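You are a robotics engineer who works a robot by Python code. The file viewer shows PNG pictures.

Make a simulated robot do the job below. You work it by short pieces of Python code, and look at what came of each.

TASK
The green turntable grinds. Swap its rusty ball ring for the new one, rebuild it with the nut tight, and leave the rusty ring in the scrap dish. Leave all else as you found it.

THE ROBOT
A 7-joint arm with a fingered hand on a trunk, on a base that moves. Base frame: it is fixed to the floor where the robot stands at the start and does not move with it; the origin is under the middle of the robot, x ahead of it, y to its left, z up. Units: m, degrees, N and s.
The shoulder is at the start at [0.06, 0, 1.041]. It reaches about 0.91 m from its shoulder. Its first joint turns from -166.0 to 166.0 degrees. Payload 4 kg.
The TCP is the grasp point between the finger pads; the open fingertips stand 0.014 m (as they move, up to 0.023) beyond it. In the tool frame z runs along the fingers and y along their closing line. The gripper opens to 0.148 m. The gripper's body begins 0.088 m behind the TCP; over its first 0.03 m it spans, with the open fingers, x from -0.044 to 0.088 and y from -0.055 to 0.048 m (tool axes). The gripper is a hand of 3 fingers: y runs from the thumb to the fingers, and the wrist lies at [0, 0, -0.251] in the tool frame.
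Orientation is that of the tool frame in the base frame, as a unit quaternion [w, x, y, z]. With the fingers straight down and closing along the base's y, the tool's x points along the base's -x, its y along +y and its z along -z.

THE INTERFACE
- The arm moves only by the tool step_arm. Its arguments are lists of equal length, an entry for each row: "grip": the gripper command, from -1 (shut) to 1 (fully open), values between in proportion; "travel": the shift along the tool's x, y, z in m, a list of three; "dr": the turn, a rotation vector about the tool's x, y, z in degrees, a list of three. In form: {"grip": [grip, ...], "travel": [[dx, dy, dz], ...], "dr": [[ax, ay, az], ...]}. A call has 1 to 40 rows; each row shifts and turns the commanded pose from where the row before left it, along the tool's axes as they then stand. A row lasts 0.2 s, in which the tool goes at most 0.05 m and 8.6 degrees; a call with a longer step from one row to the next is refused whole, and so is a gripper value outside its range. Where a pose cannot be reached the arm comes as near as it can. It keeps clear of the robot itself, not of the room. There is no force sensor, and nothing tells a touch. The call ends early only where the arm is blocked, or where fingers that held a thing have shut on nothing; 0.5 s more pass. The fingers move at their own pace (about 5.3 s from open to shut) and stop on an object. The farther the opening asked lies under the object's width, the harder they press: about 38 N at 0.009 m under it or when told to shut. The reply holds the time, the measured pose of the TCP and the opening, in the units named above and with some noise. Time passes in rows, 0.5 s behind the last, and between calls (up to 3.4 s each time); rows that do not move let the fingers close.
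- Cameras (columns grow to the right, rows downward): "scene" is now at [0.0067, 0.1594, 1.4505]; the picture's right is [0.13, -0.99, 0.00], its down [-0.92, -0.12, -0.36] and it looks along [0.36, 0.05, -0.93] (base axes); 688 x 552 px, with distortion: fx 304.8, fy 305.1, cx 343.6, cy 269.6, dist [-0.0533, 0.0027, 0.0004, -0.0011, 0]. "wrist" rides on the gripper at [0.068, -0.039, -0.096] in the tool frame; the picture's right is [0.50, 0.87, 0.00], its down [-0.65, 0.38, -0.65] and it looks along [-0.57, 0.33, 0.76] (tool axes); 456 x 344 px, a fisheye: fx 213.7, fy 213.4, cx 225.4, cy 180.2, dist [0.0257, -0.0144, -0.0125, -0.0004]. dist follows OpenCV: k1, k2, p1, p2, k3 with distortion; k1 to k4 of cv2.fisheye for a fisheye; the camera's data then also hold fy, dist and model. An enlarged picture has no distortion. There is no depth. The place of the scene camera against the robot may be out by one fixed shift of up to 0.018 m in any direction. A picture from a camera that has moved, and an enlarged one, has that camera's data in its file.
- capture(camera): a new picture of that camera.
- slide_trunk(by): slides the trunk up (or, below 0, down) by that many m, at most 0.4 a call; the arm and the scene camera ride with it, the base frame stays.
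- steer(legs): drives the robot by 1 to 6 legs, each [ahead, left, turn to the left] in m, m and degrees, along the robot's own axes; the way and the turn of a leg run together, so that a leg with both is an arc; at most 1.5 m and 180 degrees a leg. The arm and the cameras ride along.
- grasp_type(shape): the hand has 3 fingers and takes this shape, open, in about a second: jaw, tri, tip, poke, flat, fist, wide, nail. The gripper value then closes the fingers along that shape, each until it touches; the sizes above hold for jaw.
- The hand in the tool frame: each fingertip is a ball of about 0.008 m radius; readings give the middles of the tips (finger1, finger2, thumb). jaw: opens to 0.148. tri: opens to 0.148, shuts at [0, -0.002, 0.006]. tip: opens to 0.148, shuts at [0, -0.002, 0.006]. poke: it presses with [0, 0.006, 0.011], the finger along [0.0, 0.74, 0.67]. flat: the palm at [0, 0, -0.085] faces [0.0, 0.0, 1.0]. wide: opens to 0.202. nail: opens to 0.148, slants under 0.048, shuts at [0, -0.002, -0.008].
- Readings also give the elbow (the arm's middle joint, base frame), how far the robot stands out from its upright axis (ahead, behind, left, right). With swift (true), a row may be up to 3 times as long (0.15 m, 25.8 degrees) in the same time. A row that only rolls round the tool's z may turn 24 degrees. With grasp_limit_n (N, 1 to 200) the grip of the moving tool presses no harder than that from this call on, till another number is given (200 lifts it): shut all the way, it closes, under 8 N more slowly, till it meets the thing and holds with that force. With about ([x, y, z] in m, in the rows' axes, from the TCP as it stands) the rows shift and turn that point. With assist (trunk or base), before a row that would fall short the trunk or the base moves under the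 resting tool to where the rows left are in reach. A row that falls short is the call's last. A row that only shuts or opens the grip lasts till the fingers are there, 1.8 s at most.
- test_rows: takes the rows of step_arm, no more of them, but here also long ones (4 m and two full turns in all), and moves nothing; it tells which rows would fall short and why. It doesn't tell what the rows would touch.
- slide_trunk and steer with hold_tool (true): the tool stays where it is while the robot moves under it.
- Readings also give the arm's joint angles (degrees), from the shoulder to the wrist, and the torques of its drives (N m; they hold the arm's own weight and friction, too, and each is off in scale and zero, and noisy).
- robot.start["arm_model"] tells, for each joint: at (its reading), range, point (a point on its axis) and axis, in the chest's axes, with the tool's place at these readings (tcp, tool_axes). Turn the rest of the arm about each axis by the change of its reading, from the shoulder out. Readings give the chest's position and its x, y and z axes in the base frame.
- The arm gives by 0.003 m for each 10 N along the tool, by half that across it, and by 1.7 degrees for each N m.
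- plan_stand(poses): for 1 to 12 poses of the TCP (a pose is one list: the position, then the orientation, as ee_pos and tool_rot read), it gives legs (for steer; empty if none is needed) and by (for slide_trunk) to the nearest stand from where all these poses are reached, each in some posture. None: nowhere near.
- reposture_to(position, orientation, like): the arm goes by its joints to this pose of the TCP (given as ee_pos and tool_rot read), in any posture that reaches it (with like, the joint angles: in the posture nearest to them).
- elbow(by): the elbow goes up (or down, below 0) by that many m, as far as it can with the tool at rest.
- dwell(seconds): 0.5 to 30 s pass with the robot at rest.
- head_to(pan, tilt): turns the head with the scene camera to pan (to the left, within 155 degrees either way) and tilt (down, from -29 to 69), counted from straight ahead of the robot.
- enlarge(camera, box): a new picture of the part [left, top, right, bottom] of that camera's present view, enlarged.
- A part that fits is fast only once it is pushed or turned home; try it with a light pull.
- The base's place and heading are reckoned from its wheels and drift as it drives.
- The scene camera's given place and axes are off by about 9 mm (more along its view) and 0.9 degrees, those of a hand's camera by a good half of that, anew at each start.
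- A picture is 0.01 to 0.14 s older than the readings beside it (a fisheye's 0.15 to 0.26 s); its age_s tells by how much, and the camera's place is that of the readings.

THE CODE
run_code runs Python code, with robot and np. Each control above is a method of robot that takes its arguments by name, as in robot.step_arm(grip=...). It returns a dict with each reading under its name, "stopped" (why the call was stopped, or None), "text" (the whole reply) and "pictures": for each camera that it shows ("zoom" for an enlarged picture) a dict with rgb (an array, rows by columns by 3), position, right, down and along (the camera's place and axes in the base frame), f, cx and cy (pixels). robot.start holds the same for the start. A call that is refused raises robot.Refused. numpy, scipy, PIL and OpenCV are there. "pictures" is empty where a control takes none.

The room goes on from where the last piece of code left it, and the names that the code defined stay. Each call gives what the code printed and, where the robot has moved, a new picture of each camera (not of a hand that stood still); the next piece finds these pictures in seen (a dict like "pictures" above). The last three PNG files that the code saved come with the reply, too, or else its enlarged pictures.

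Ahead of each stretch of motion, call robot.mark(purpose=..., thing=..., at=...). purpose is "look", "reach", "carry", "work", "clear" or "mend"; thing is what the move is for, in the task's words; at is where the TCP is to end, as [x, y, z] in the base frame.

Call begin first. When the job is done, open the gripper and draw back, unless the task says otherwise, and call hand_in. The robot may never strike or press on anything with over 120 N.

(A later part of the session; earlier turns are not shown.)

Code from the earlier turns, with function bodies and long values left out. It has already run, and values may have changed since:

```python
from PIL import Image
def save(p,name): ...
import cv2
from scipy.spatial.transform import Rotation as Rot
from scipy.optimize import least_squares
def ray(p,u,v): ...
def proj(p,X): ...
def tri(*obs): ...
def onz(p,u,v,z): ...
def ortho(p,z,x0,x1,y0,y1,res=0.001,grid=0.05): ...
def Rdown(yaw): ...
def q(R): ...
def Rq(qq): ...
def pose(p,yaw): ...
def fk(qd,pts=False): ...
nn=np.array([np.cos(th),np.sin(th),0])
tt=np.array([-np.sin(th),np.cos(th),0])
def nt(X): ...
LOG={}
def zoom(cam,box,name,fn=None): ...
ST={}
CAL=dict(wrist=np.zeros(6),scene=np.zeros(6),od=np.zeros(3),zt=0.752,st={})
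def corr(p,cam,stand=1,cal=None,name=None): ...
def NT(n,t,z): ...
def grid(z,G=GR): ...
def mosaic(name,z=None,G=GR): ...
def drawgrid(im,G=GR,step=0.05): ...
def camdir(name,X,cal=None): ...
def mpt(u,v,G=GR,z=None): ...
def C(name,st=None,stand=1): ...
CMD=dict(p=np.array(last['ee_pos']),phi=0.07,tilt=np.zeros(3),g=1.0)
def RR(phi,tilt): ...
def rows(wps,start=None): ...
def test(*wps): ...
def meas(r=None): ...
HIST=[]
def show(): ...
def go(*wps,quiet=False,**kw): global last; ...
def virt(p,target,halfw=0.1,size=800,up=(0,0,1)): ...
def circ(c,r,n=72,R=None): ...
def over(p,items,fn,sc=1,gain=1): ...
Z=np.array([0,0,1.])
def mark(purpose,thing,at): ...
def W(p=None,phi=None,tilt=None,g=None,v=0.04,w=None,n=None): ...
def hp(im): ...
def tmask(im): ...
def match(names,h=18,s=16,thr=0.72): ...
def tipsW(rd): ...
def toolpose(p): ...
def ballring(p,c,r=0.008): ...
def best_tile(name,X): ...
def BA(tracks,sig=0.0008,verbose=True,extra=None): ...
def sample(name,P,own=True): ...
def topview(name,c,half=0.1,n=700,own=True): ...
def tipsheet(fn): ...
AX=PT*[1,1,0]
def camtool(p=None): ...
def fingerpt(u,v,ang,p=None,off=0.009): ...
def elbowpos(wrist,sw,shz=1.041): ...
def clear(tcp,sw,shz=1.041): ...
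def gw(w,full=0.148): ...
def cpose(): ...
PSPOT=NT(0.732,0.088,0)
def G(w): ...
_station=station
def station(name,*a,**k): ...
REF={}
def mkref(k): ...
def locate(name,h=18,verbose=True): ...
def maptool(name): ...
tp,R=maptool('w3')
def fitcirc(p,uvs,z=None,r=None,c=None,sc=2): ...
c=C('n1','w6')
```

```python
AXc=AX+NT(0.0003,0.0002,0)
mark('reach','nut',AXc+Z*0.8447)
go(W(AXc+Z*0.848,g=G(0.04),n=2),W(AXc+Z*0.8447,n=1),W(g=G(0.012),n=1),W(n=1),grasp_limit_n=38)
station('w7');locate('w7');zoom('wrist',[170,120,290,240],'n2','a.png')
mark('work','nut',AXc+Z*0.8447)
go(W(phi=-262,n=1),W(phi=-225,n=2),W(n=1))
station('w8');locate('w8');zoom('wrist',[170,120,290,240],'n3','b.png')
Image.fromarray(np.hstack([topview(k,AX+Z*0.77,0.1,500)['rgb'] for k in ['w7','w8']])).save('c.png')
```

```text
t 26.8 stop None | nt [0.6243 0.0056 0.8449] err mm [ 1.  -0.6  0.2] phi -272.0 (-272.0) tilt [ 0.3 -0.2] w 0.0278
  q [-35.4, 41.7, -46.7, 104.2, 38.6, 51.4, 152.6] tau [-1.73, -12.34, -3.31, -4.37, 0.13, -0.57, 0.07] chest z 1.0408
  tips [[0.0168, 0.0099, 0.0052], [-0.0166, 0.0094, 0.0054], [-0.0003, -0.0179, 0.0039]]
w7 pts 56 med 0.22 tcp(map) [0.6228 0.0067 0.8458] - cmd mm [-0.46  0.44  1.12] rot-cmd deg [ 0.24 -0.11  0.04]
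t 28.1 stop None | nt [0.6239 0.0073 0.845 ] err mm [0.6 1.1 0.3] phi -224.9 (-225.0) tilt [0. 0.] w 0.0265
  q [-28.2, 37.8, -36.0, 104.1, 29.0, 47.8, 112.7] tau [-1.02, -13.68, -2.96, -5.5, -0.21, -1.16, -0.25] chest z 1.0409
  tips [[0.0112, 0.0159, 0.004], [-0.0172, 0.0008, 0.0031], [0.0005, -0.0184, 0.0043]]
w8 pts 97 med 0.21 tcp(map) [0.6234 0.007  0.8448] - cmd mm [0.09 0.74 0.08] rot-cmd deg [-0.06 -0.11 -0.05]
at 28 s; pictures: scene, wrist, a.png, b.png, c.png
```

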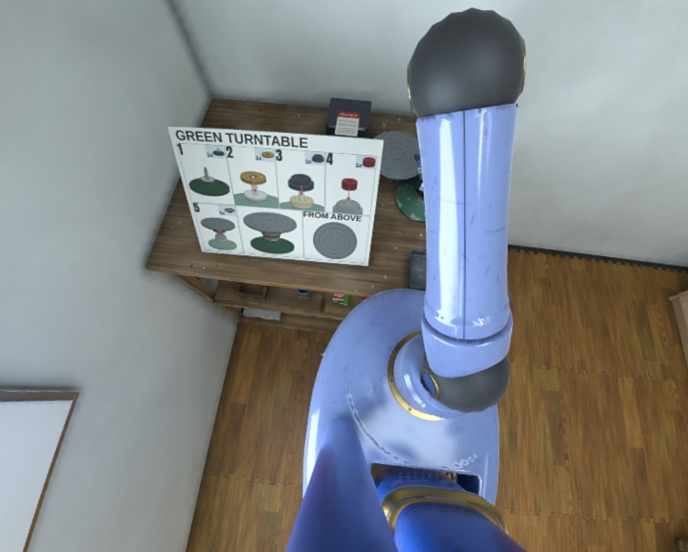

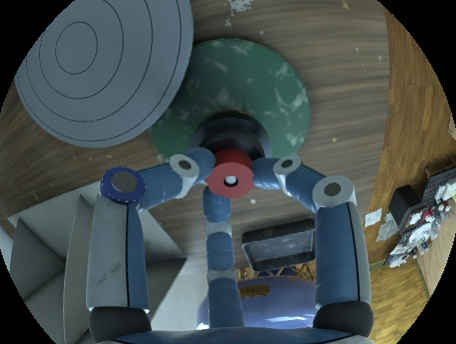

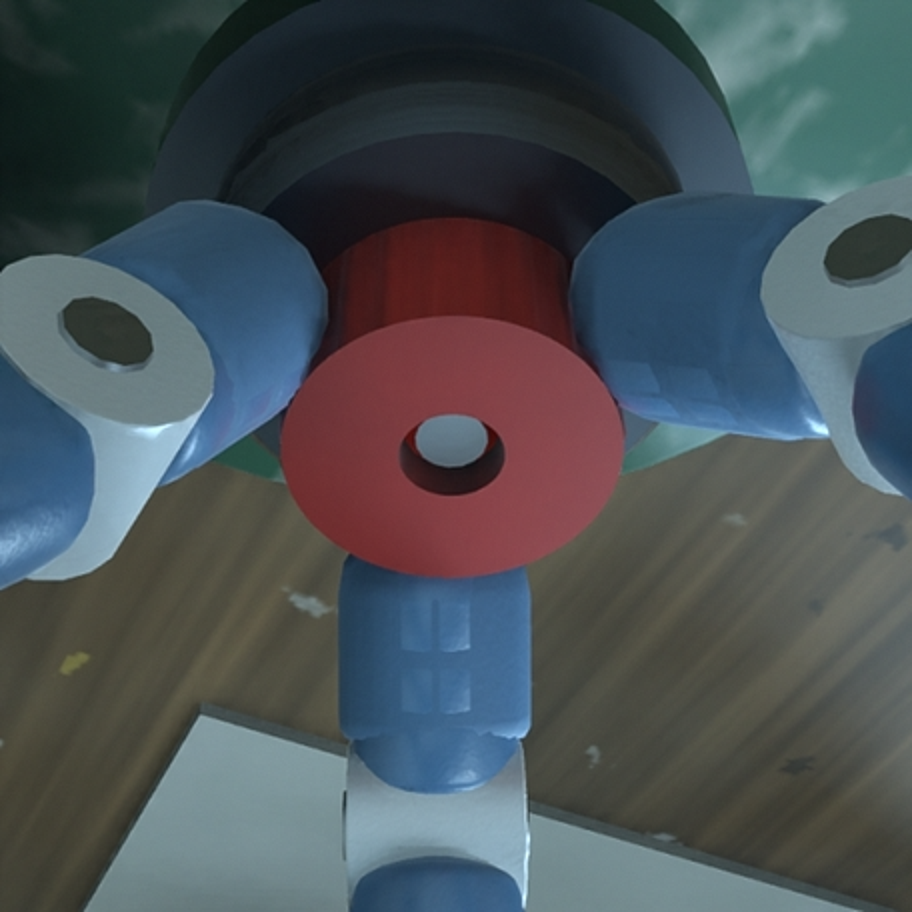

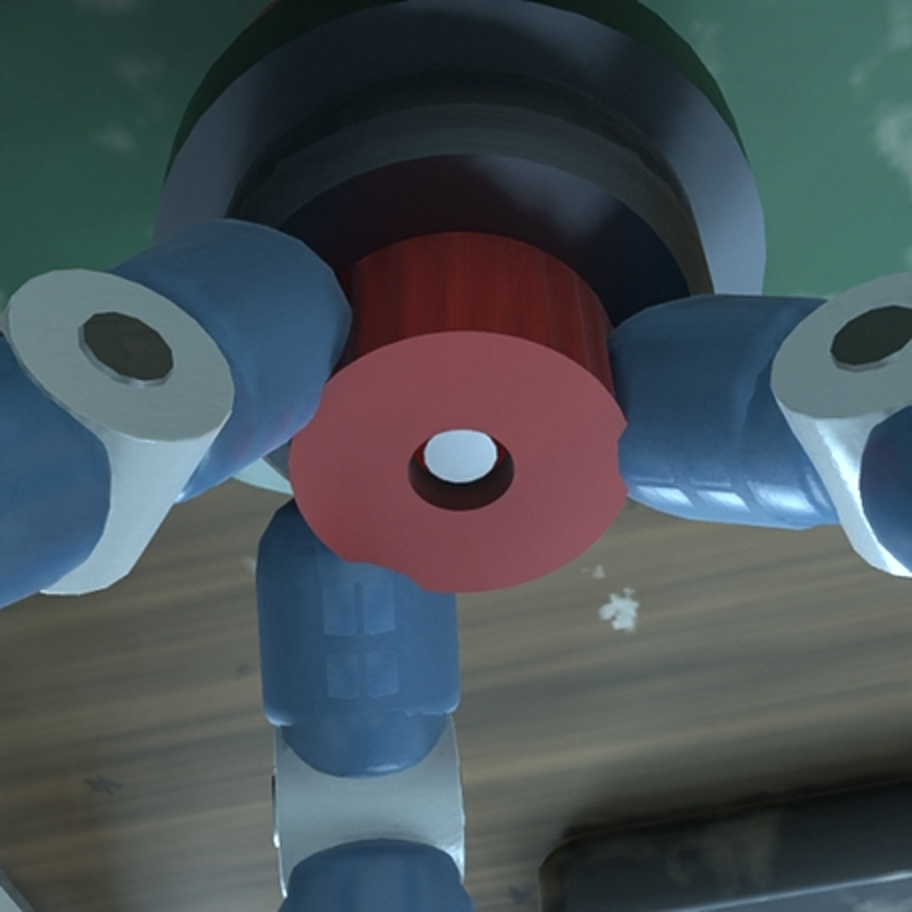

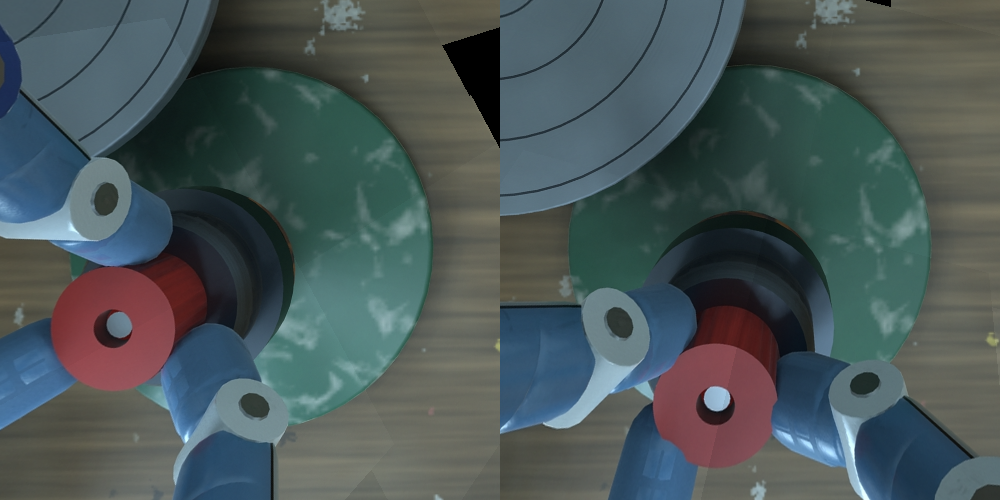

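```python
from scipy.ndimage import map_coordinates
def samp(p,P):
    uv=proj(p,P.reshape(-1,3));return np.stack([map_coordinates(np.asarray(p['rgb'])[...,k].astype(float),[uv[:,1],uv[:,0]],order=1) for k in range(3)],1).reshape(P.shape)
def unwrap(p,c,r,a0,a1,z0,z1,na=1080,nz=160):
    A,Zz=np.meshgrid(np.radians(np.linspace(a0,a1,na)),np.linspace(z1,z0,nz));P=c*[1,1,0]+r*(np.cos(A)[...,None]*nn+np.sin(A)[...,None]*tt)+Zz[...,None]*Z
    return samp(p,P)
U=[unwrap(C(k,s),AX,0.014,230,410,0.828,0.846) for k,s in [('n1','w6'),('n2','w7'),('n3','w8')]]
def enh(u):
    g=np.log(u[...,0]+5).astype('float32');g=cv2.GaussianBlur(g,(0,0),sigmaX=1,sigmaY=6);g=g-cv2.GaussianBlur(g,(0,0),sigmaX=30,sigmaY=0.1);return np.clip(128+g*900,0,255)[...,None].repeat(3,2)
Image.fromarray(np.vstack([np.clip(u*1.6,0,255) for u in U]+[enh(u) for u in U]).astype('uint8')).save('a.png')
for k,s,uv,uv2 in [('n2','w7',[(281,447),(624,447),(452,316),(452,577)],[(415,440),(488,440),(452,467)]),('n3','w8',[(289,461),(461,331),(461,592),(600,385),(600,537)],[(424,456),(497,456),(461,483)])]:
    print(nt(fitcirc(C(k,s),uv,r=0.014)[0]))
```

```text
[0.6229 0.0062 0.8442]
[0.6229 0.0063 0.8442]
at 28 s; pictures: a.png
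```

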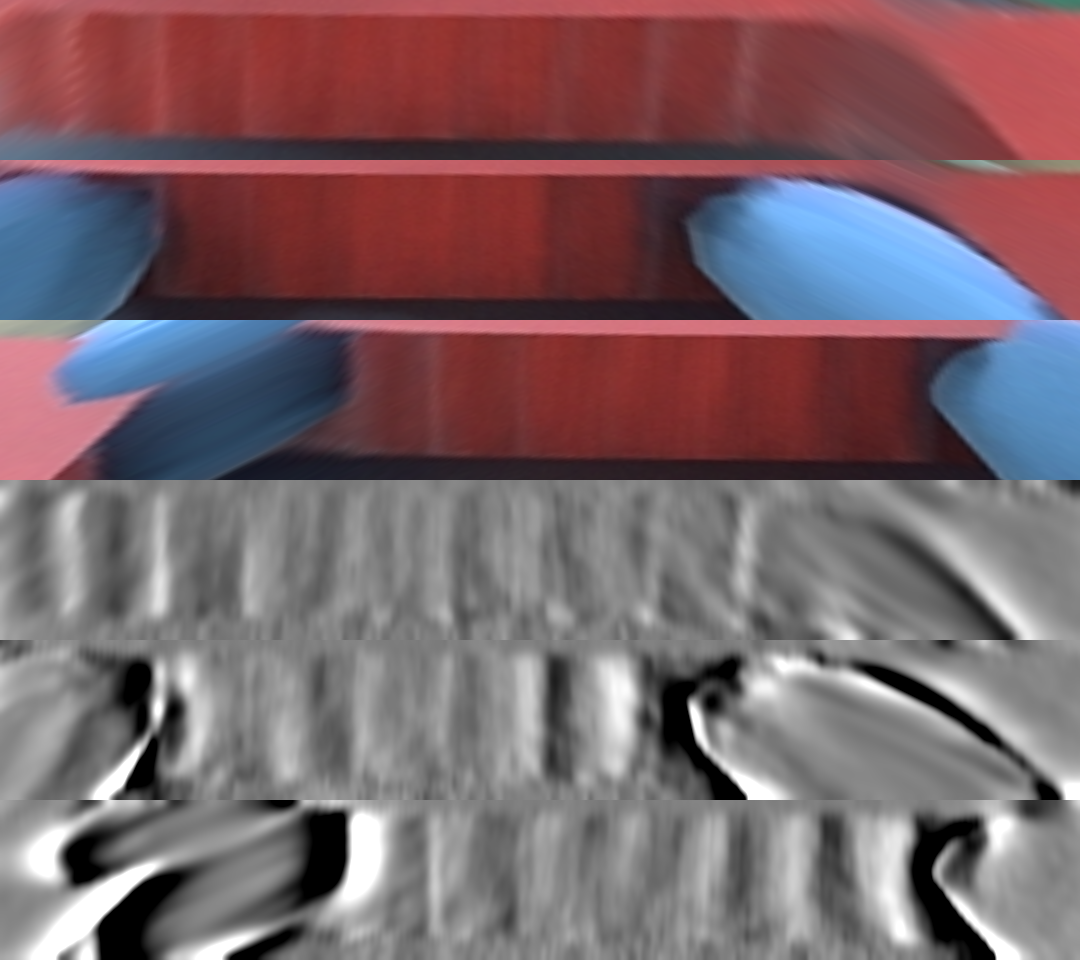

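```python
go(W(g=-1,n=1),W(phi=-202.5,n=2),W(n=1),grasp_limit_n=60)
station('w9');locate('w9');zoom('wrist',[170,120,290,240],'n4','b.png')
U=[unwrap(C(k,s),AX,0.014,260,440,0.828,0.846) for k,s in [('n2','w7'),('n3','w8'),('n4','w9')]]
Image.fromarray(np.vstack([np.clip(u*1.6,0,255) for u in U]+[enh(u) for u in U]).astype('uint8')).save('a.png')
Image.fromarray(np.hstack([topview(k,AX+Z*0.77,0.1,500)['rgb'] for k in ['w7','w9']])).save('c.png')
```

```text
t 29.4 stop None | nt [0.6231 0.0098 0.8421] err mm [-0.2  3.6 -2.6] phi -202.0 (-202.5) tilt [ 0.11 -0.03] w 0.0136
  q [-24.4, 36.2, -30.5, 104.3, 24.6, 46.2, 93.5] tau [0.33, -15.51, -3.68, -6.54, -0.39, -1.28, 0.05] chest z 1.0408
  tips [[0.01, -0.0166, -0.0035], [0.0026, 0.0235, -0.0001], [0.0001, -0.0084, 0.0014]]
w9 pts 86 med 0.31 tcp(map) [0.6231 0.008  0.8421] - cmd mm [-0.25  1.73 -2.65] rot-cmd deg [0.02 0.27 0.13]
at 29 s; pictures: scene, wrist, b.png, a.png, c.png
```

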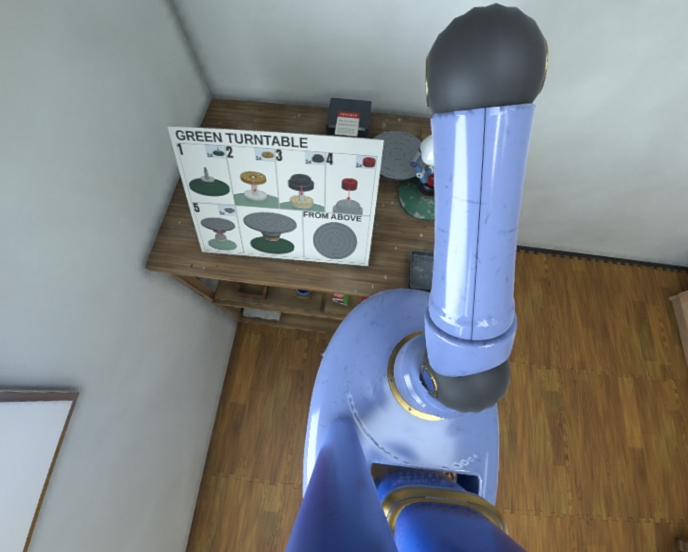

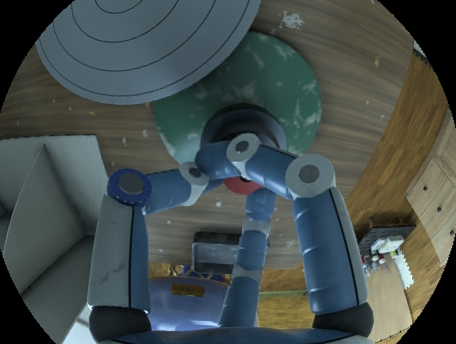

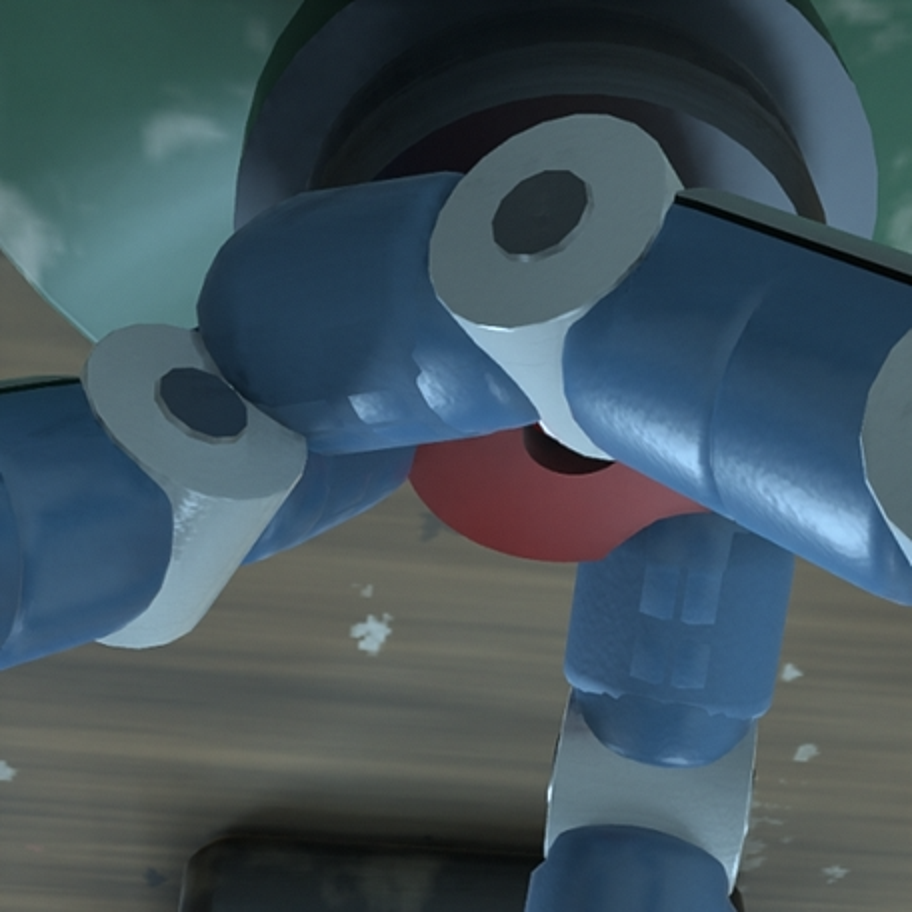

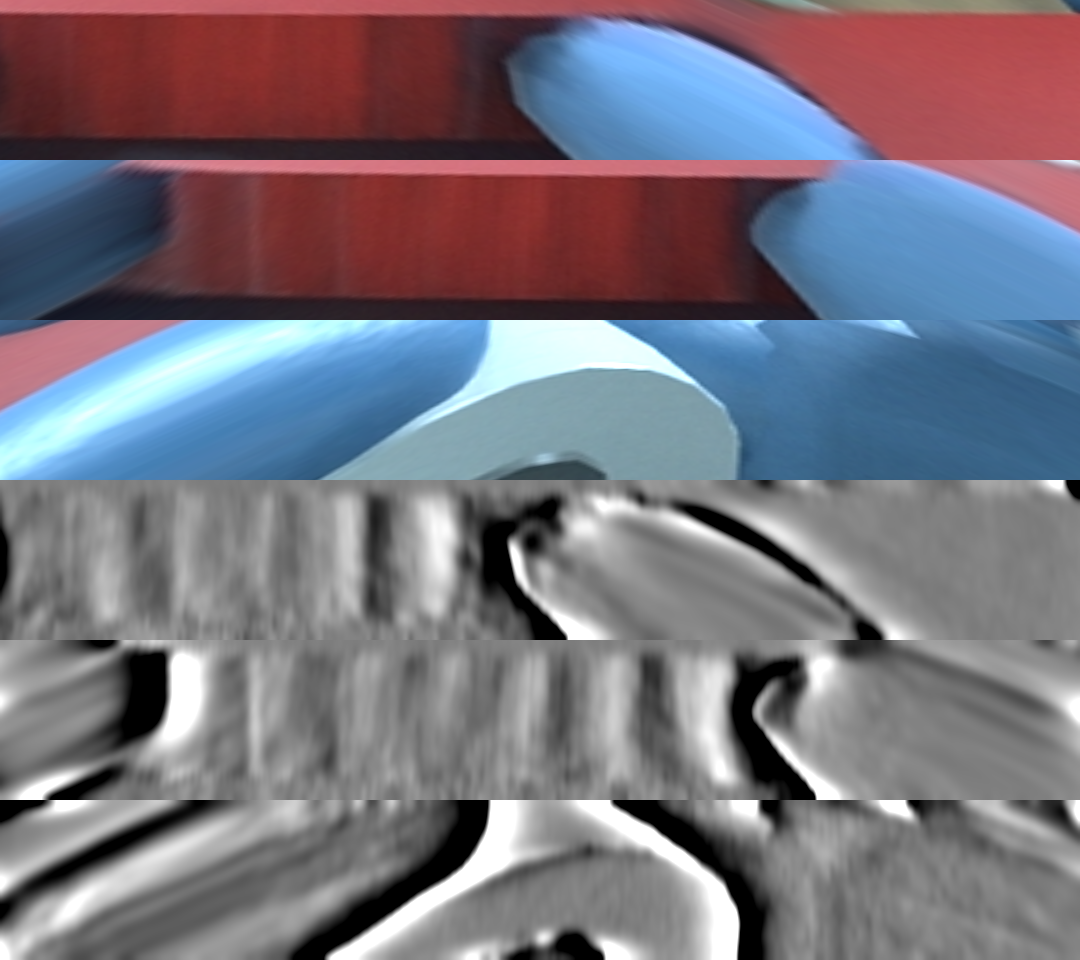

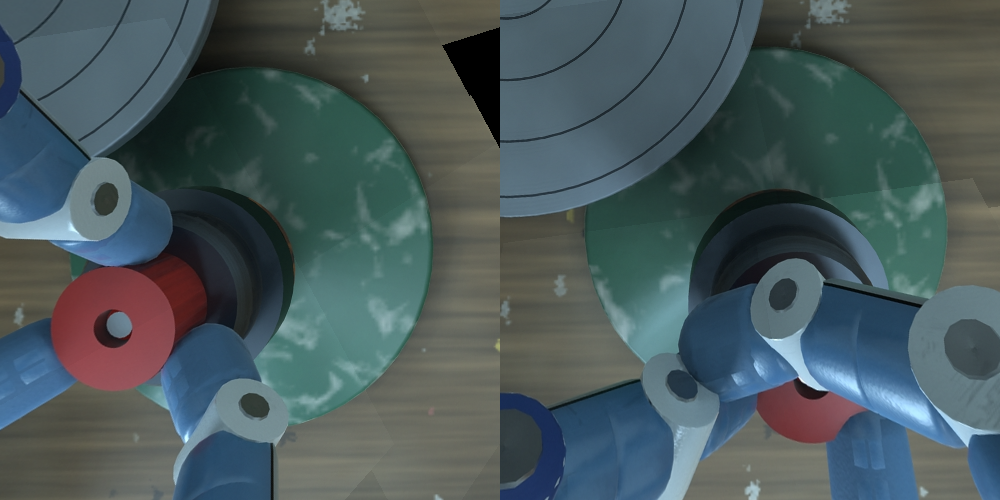

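```python
mark('mend','nut',CMD['p'])
go(W(g=G(0.062),n=1),W(n=1),grasp_limit_n=30)
station('w10');locate('w10');zoom('wrist',[180,110,300,230],'n5','b.png')
Image.fromarray(np.hstack([topview(k,AX+Z*0.77,0.1,500)['rgb'] for k in ['w8','w10']])).save('c.png')
zoom('scene',[385,150,455,226],'s7','a.png')
```

```text
t 31.3 stop None | nt [0.6246 0.0079 0.8445] err mm [ 1.3  1.6 -0.2] phi -202.4 (-202.5) tilt [-0.03 -0.11] w 0.0628
  q [-24.5, 36.2, -30.8, 104.0, 24.5, 46.4, 93.8] tau [-1.59, -13.28, -1.69, -4.82, 0.14, -0.02, 0.05] chest z 1.0408
  tips [[0.035, 0.0206, 0.0064], [-0.033, 0.0191, 0.0061], [0.0, -0.0389, 0.0056]]
w10 pts 57 med 0.29 tcp(map) [0.6249 0.0067 0.845 ] - cmd mm [1.6  0.47 0.32] rot-cmd deg [-0.05 -0.14  0.13]
at 31 s; pictures: scene, wrist, b.png, c.png, a.png
```

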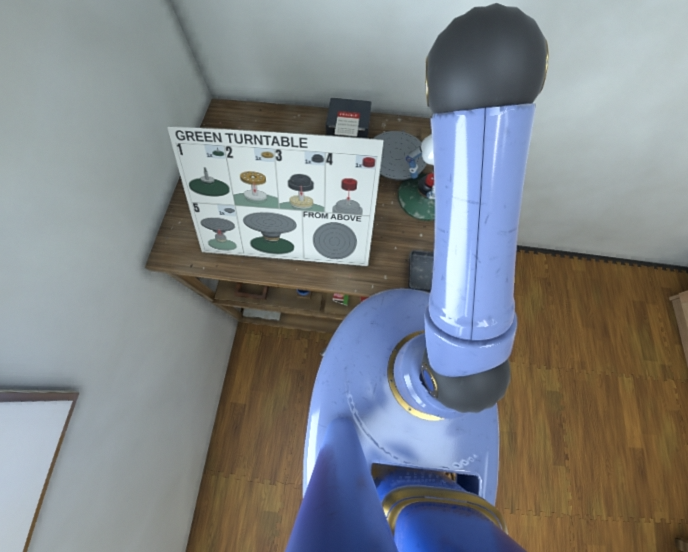

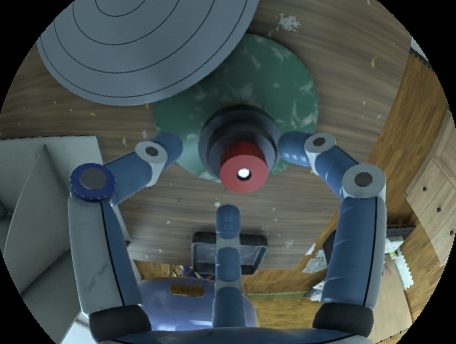

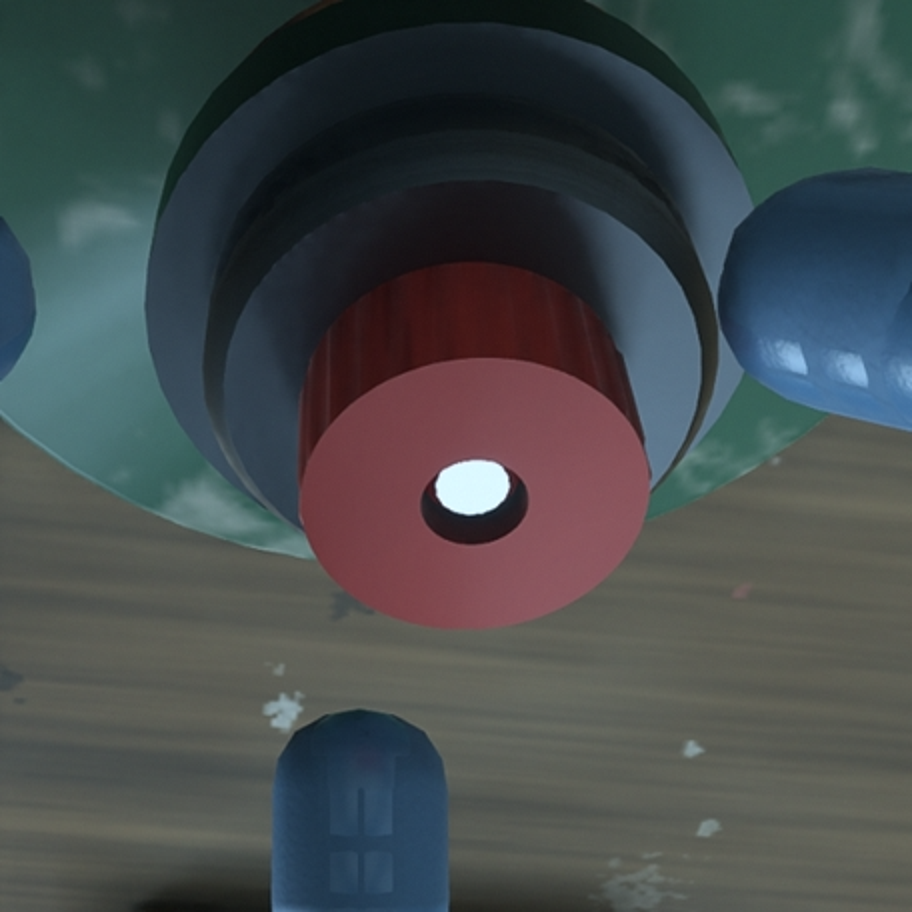

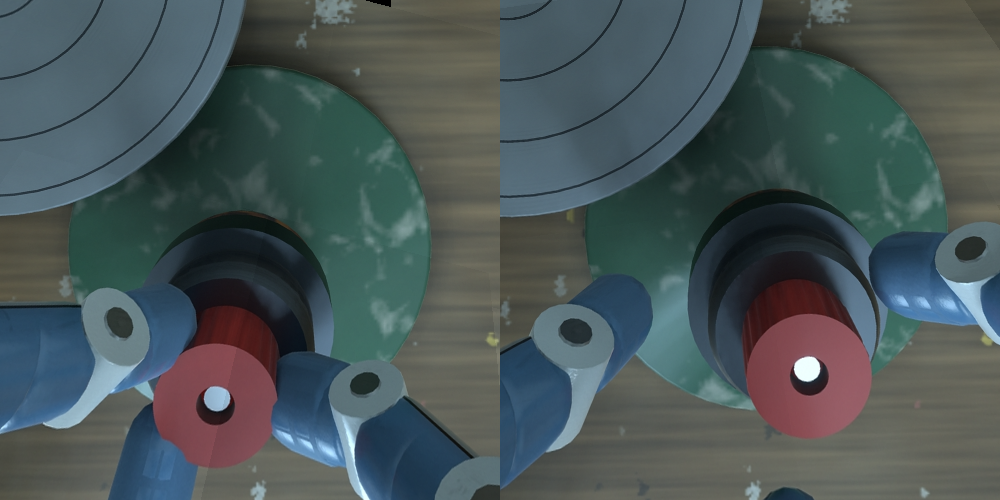

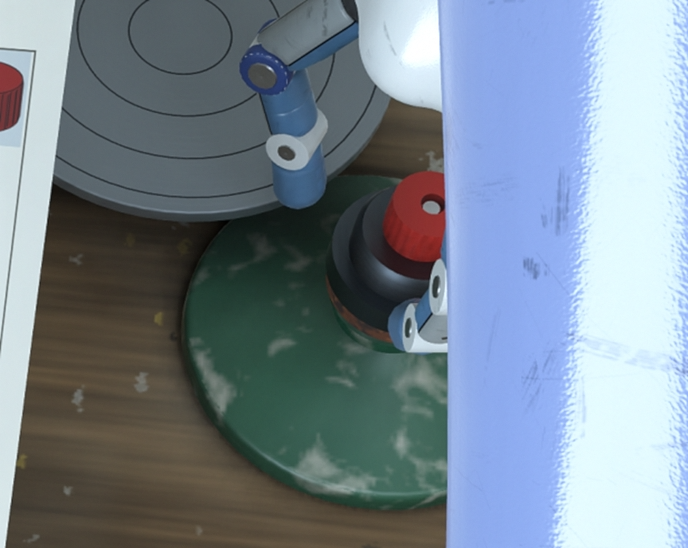

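```python
from scipy.ndimage import gaussian_filter1d
def edgefit(p,c,r,arcs=((0,360),),win=0.0012,fixr=False,it=3,step=4,ret=False):
    # circle on the level plane z=c[2]; arcs are measured from the direction toward the camera
    c=np.array(c,float)
    for k in range(it):
        d=p['position']-c;a0=np.arctan2(d[1],d[0]);A=a0+np.radians(np.concatenate([np.arange(a,b,step) for a,b in arcs]))
        E=np.stack([np.cos(A),np.sin(A),0*A],1);s=np.linspace(-win,win,81)
        I=samp(p,c+E[:,None]*(r+s)[None,:,None]);g=np.linalg.norm(gaussian_filter1d(I,3,axis=1,order=1),axis=2);j=g[:,3:-3].argmax(1)+3
        ii=np.arange(len(A));sub=(g[ii,j-1]-g[ii,j+1])/(2*(g[ii,j-1]-2*g[ii,j]+g[ii,j+1])-1e-9)
        P=c+E*(r+s[j]+np.clip(sub,-1,1)*(s[1]-s[0]))[:,None]
        o=least_squares(lambda x:(np.linalg.norm(P[:,:2]-x[:2],axis=1)-x[2])/0.00008,[c[0],c[1],r],loss='cauchy',x_scale=0.001)
        c[:2]=o.x[:2];r=o.x[2];win=max(win*0.6,0.0006)
    q_=float(np.mean(np.abs(o.fun)<2))
    return (c,r,q_,P) if ret else (c,r,q_)
def scaleto(p,c,r,r0): return p['position']+(c-p['position'])*r0/r
for k,s,g0 in [('n1','w6',AX),('n2','w7',AX),('n3','w8',AX),('n5','w10',None)]:
    p=C(k,s)
    if g0 is None: g0=fitcirc(p,[(300,505),(649,485),(480,357),(468,630)],z=0.8442)[0]*[1,1,0]
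    c,r_,q_=edgefit(p,g0+Z*0.8442,0.014);ch,rh,qh=edgefit(p,c,0.0043,arcs=((60,300),),win=0.0006)
    cs,rs,qs=edgefit(p,c-Z*0.0018,0.003,arcs=((70,290),),win=0.0006)
    d=(c-p['position']);hd=np.linalg.norm(d[:2]);dz=(cs-c)[:2]@d[:2]/hd*(-d[2]/hd)
    print(k,nt(c),round(r_,5),q_,'hole',round(rh,5),nt(ch-c)*1e3,'stud r',round(rs,5),'stud below top mm',round((0.0018-dz)*1e3,3))
AX=c*[1,1,0]
U=[unwrap(C(k,s),a_,0.014,260,440,0.828,0.846) for k,s,a_ in [('n1','w6',NT(0.623,0.006,0)),('n3','w8',NT(0.6229,0.0063,0)),('n5','w10',AX)]]
Image.fromarray(np.vstack([np.clip(u*1.6,0,255) for u in U]+[enh(u) for u in U]).astype('uint8')).save('a.png')
def basering(name,ax):
    A,R_=np.meshgrid(np.radians(np.arange(0,360,0.3333)),np.linspace(0.07,0.04,120));P=ax+R_[...,None]*(np.cos(A)[...,None]*nn+np.sin(A)[...,None]*tt)+(0.767+(0.072-R_)*0.3)[...,None]*Z
    return np.nan_to_num(sample(name,P.reshape(-1,3))).reshape(P.shape)
Image.fromarray(np.clip(np.vstack([basering('w6',NT(0.623,0.006,0)),basering('w8',NT(0.6229,0.0063,0)),basering('w10',AX)])*1.5,0,255).astype('uint8')).save('b.png')
```

```text
n1 [0.6231 0.0062 0.8442] 0.01403 0.8777777777777778 hole 0.00433 [ 0.0097 -0.0072  0.    ] stud r 0.00299 stud below top mm 2.058
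n2 [0.623  0.0062 0.8442] 0.01403 0.9666666666666667 hole 0.00433 [-0.0137  0.0113  0.    ] stud r 0.00299 stud below top mm 2.12
n3 [0.6229 0.0063 0.8442] 0.01404 0.7666666666666667 hole 0.00434 [-0.017   0.0023  0.    ] stud r 0.003 stud below top mm 2.079
n5 [ 0.6305 -0.0009  0.8442] 0.01408 0.9 hole 0.00435 [0.0041 0.0009 0.    ] stud r 0.00301 stud below top mm 2.281
at 31 s; pictures: a.png, b.png
```

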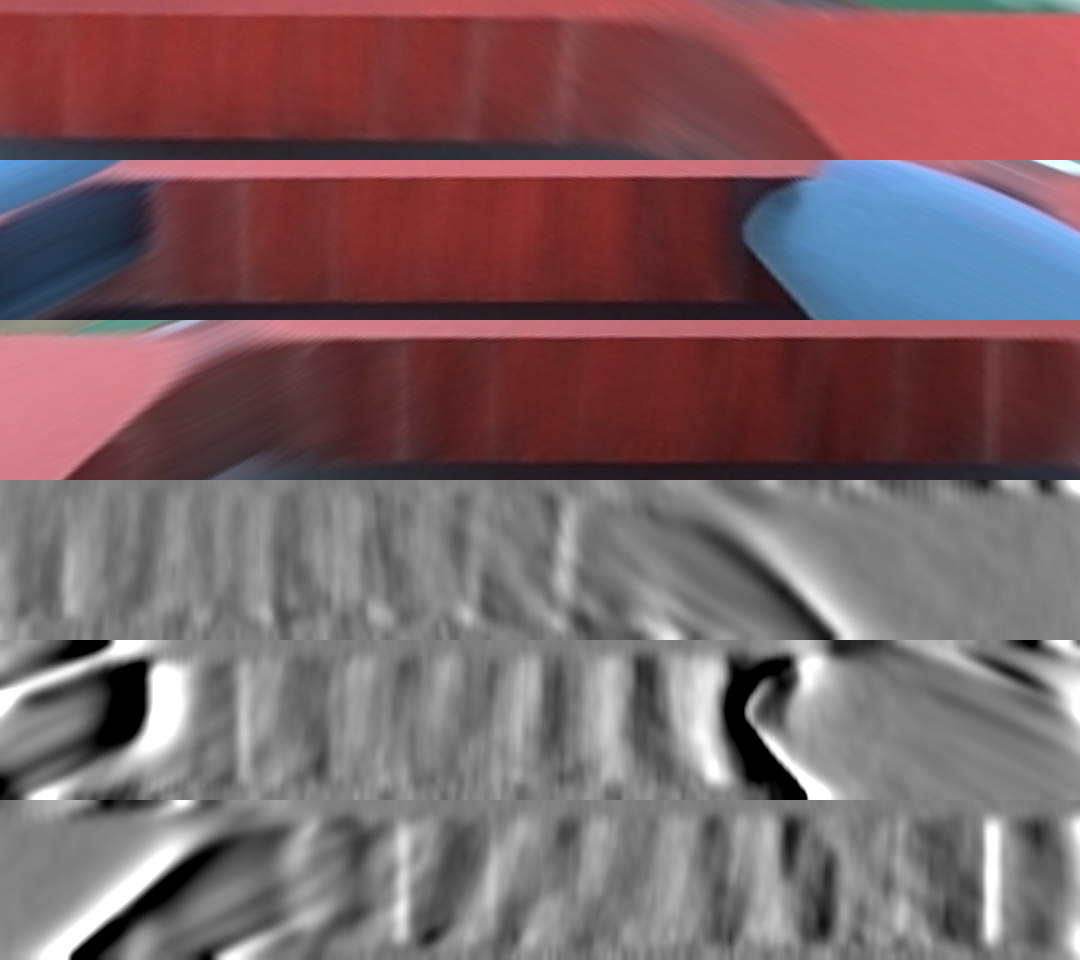

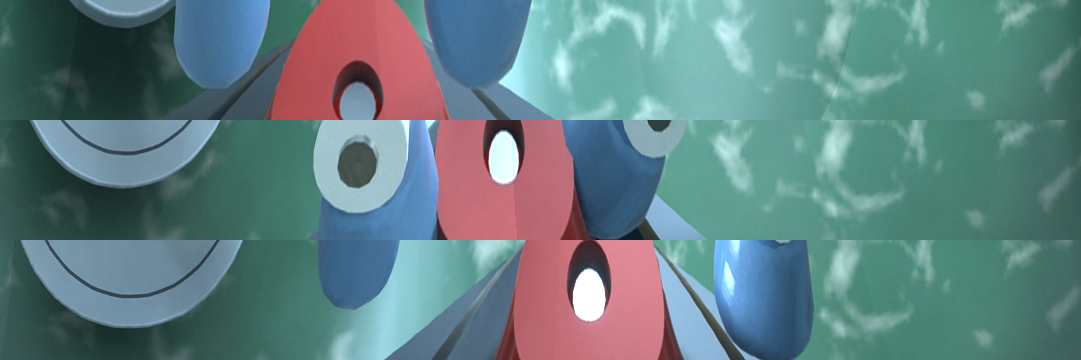

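```python
def nutmeas(tag,zguess,fn='a.png',loc=True):
    station(tag)
    if loc: locate(tag)
    zoom('wrist',[170,120,290,240],tag,fn);p=C(tag,tag)
    im=np.asarray(p['rgb']).astype(float);best=None
    for dz in (0,-0.001,0.001,0.002,0.003,-0.002):
        c,r_,q_=edgefit(p,AX+Z*(zguess+dz),0.014)
        if best is None or q_>best[2]+0.03: best=(c,r_,q_)
    c,r_,q_=best;c=scaleto(p,c,r_,0.01403);d=c-p['position'];hd=np.linalg.norm(d[:2]);u=d[:2]/hd
    zz=c[2]+((AX-c)[:2]@u)*d[2]/hd
    tp,R=maptool(tag)
    print('  nut top',nt(c),'q %.2f'%q_,'z if on axis %.4f'%zz,'in tool',R.inv().apply(c-tp));return c
mark('mend','nut',AX+Z*0.845)
go(W(AX+Z*0.845,phi=-210,g=G(0.045),n=1),W(phi=-275,g=G(0.036)),W(g=G(0.016),n=1),W(n=1),grasp_limit_n=14)
mark('work','nut',AX+Z*0.846)
go(W(AX+Z*0.846,phi=-267,n=1),W(phi=-95),W(n=1))
nutmeas('u1',0.8455)
```

```text
t 33.6 stop None | nt [ 0.632  -0.0002  0.8443] err mm [ 1.5  0.7 -0.7] phi -275.0 (-275.0) tilt [ 0.07 -0.09] w 0.0286
  q [-34.0, 42.9, -46.7, 102.1, 38.8, 52.5, 154.9] tau [-1.62, -12.75, -2.85, -4.78, 0.26, -0.38, 0.05] chest z 1.0409
  tips [[0.0178, 0.0103, 0.0047], [-0.0169, 0.009, 0.0045], [-0.0003, -0.0189, 0.0056]]
t 35.8 stop None | nt [ 0.6301 -0.0014  0.8449] err mm [-0.4 -0.5 -1.1] phi -94.5 (-95.0) tilt [-0.25 -0.04] w 0.0274
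  q [-3.4, 33.4, -4.4, 102.2, 3.1, 44.5, 2.2] tau [-2.2, -15.61, 1.74, -7.04, 0.57, -0.89, 0.0] chest z 1.0409
  tips [[0.0165, 0.009, 0.004], [-0.0164, 0.0075, 0.005], [-0.0003, -0.0189, 0.0056]]
u1 pts 4 med 0.36 tcp(map) [0.6285 0.0003 0.8465] - cmd mm [-2.07  1.21  0.46] rot-cmd deg [-0.25 -1.13 -3.63]
  nut top [ 0.6285 -0.0002  0.8451] q 0.56 z if on axis 0.8434 in tool [-0.0005  0.0001  0.0014]
at 36 s; pictures: scene, wrist, a.png
```

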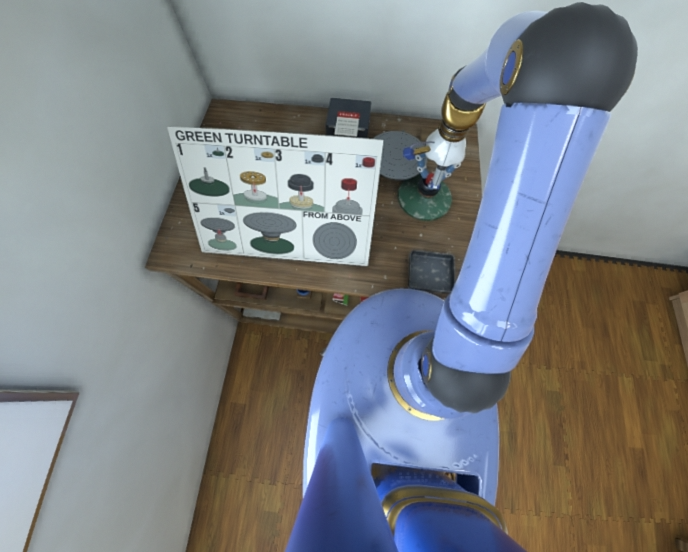

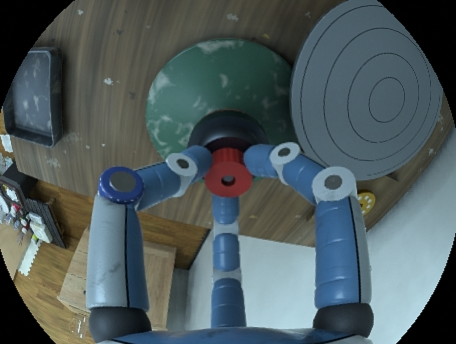

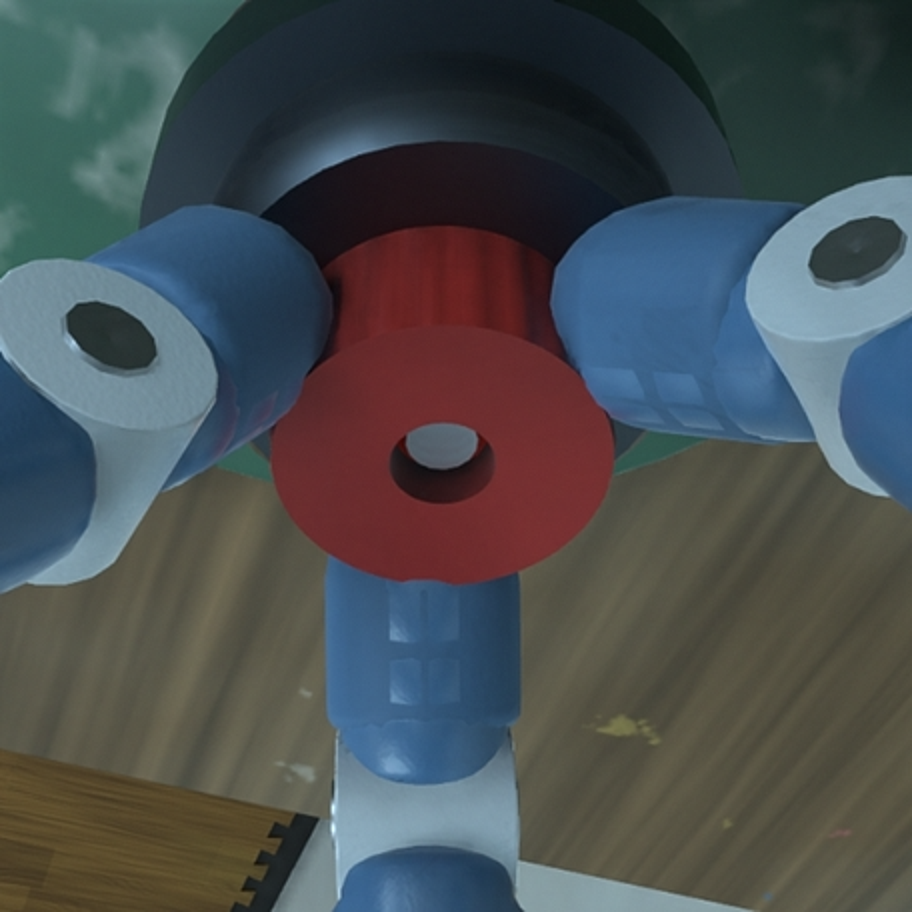

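```python
def studdepth(tag,guess,top_uv=None):
    p=camtool(LOG[tag]);F=np.diag([1,-1,-1.])   # tool frame flipped so z is up
    p=dict(p);p.update(position=F@p['position'],right=F@p['right'],down=F@p['down'],along=F@p['along'])
    im=np.asarray(p['rgb']).astype(float);red=(im[...,0]>1.35*im[...,1])&(im[...,0]>1.25*im[...,2])&(im[...,1]<1.25*im[...,2]+3)
    n_,lab,st_,_=cv2.connectedComponentsWithStats(cv2.morphologyEx(red.astype('uint8'),cv2.MORPH_OPEN,np.ones((5,5))));k=1+st_[1:,4].argmax();ys,xs=np.nonzero(lab==k);yb=ys.max();sel=(ys>yb-62)&(ys<yb-56)
    g0,r0=fitcirc(p,[(xs[sel].min(),yb-59),(xs[sel].max(),yb-59),((xs[sel].min()+xs[sel].max())/2,yb)],z=0,sc=1)
    c,r_,q_=edgefit(p,g0,r0,arcs=((70,290),));c=scaleto(p,c,r_,0.01403)
    ch,rh,qh=edgefit(p,c,0.0043,arcs=((60,300),),win=0.0006)
    d=(c-p['position']);hd=np.linalg.norm(d[:2]);u=np.r_[d[:2]/hd,0]
    s=np.linspace(-0.0040,0.0036,153);I=samp(p,c+u*s[:,None])[:,2];g=gaussian_filter1d(I,2,order=1);j=g.argmin()
    dep=(0.003-s[j])*(-d[2])/(hd+s[j])
    print(tag,'nut top in tool',F@c,'q %.2f'%q_,'hole r %.5f'%rh,'stud below top mm %.2f'%(dep*1e3),'edge strength %.1f'%g[j]);return dep
for k in ['n2','n3','n5','u1']: studdepth(k,0.002)
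Image.fromarray(np.hstack([mosaic('u1'),tmask(mosaic('u1'))[...,None].repeat(3,2)*255])).save('a.png')
zoom('scene',[400,150,460,198],'su1','b.png')
```

```text
n2 nut top in tool [ 0.0006 -0.0002  0.0015] q 0.96 hole r 0.00432 stud below top mm 2.09 edge strength -11.2
n3 nut top in tool [0.0003 0.0007 0.0004] q 0.75 hole r 0.00434 stud below top mm 2.11 edge strength -21.2
n5 nut top in tool [0.0083 0.0047 0.0004] q 0.87 hole r 0.00434 stud below top mm 2.28 edge strength -26.6
u1 nut top in tool [-0.0003 -0.0007  0.0011] q 0.91 hole r 0.00432 stud below top mm 2.78 edge strength -9.0
at 36 s; pictures: a.png, b.png
```

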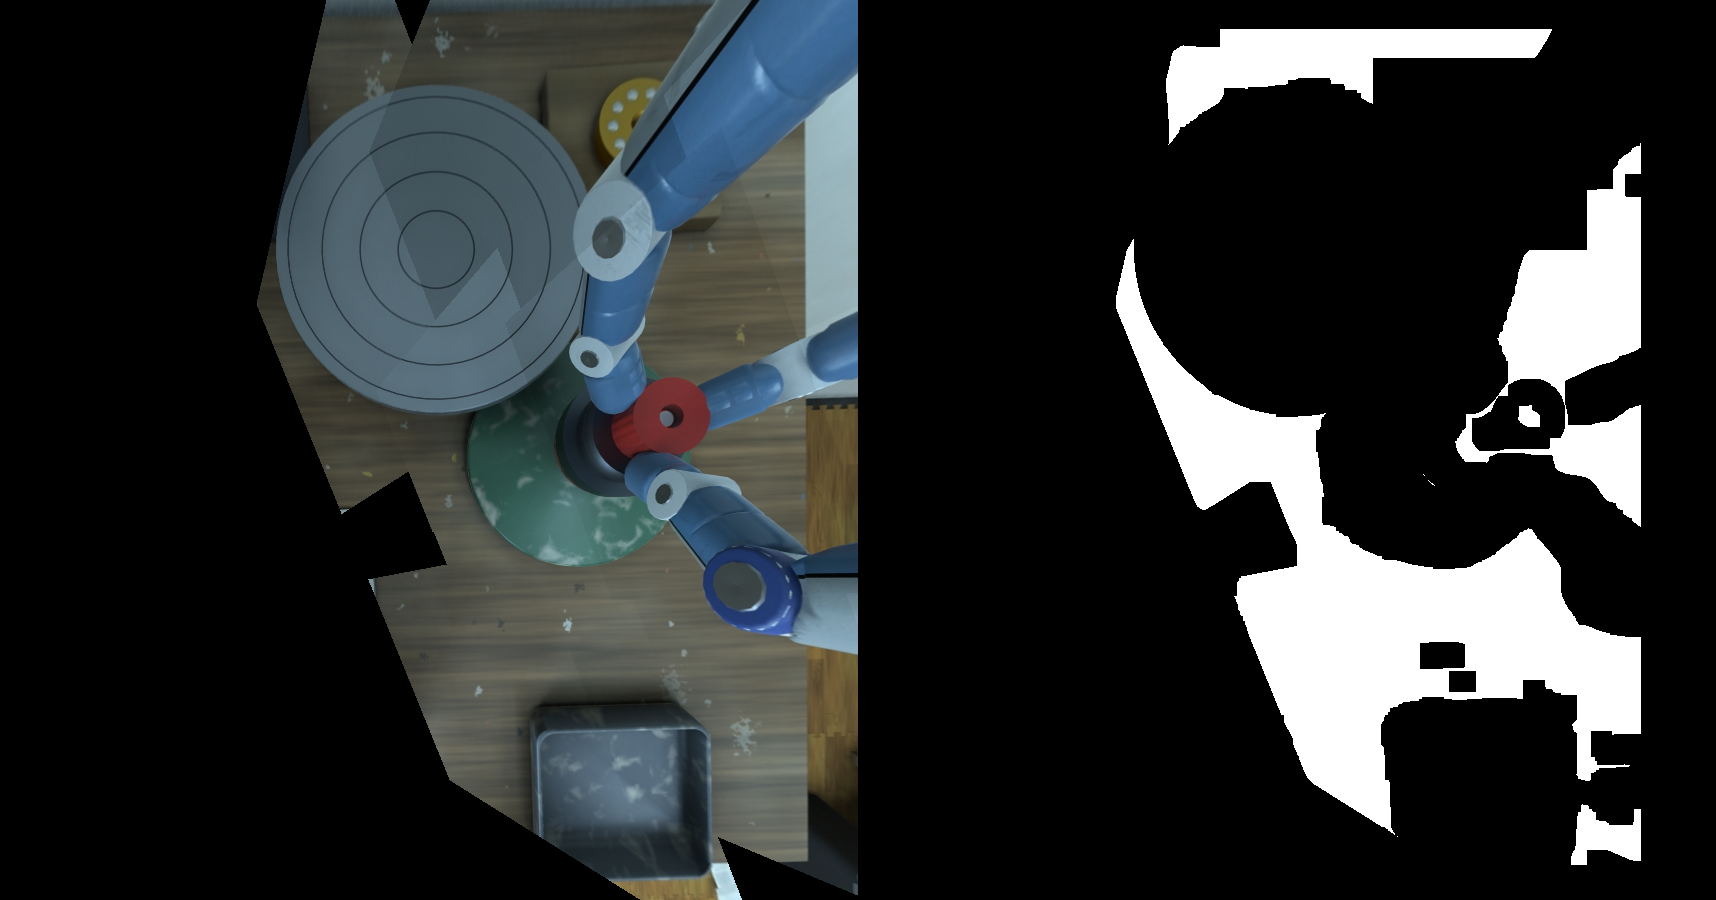

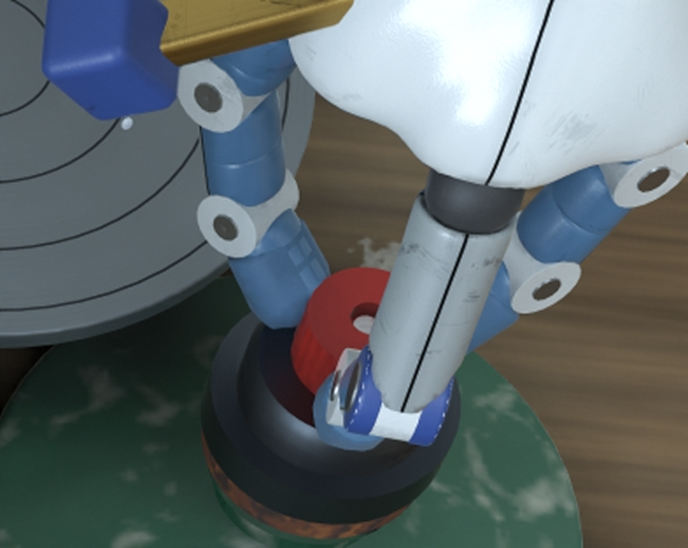

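```python
def nutlook(tag):
    zoom('wrist',[170,120,290,240],tag,'a.png');return studdepth(tag,0)
mark('work','nut',AX+Z*0.8467)
go(W(AX+Z*0.8467,phi=-87,n=1),W(phi=96),W(n=1))
nutlook('u2')
```

```text
t 38.1 stop None | nt [ 0.6315 -0.0016  0.8459] err mm [ 1.  -0.7 -0.8] phi 96.7 (96.0) tilt [-0.17 -0.15] w 0.0274
  q [29.6, 39.8, 39.9, 102.4, -32.8, 49.9, -161.0] tau [-0.01, -13.6, 3.07, -4.98, -0.54, -0.06, 0.01] chest z 1.0409
  tips [[0.0176, 0.0103, 0.0057], [-0.0158, 0.0097, 0.0046], [-0.0003, -0.0189, 0.0056]]
u2 nut top in tool [0.     0.0003 0.001 ] q 0.87 hole r 0.00433 stud below top mm 3.61 edge strength -7.0
at 38 s; pictures: scene, wrist, a.png
```

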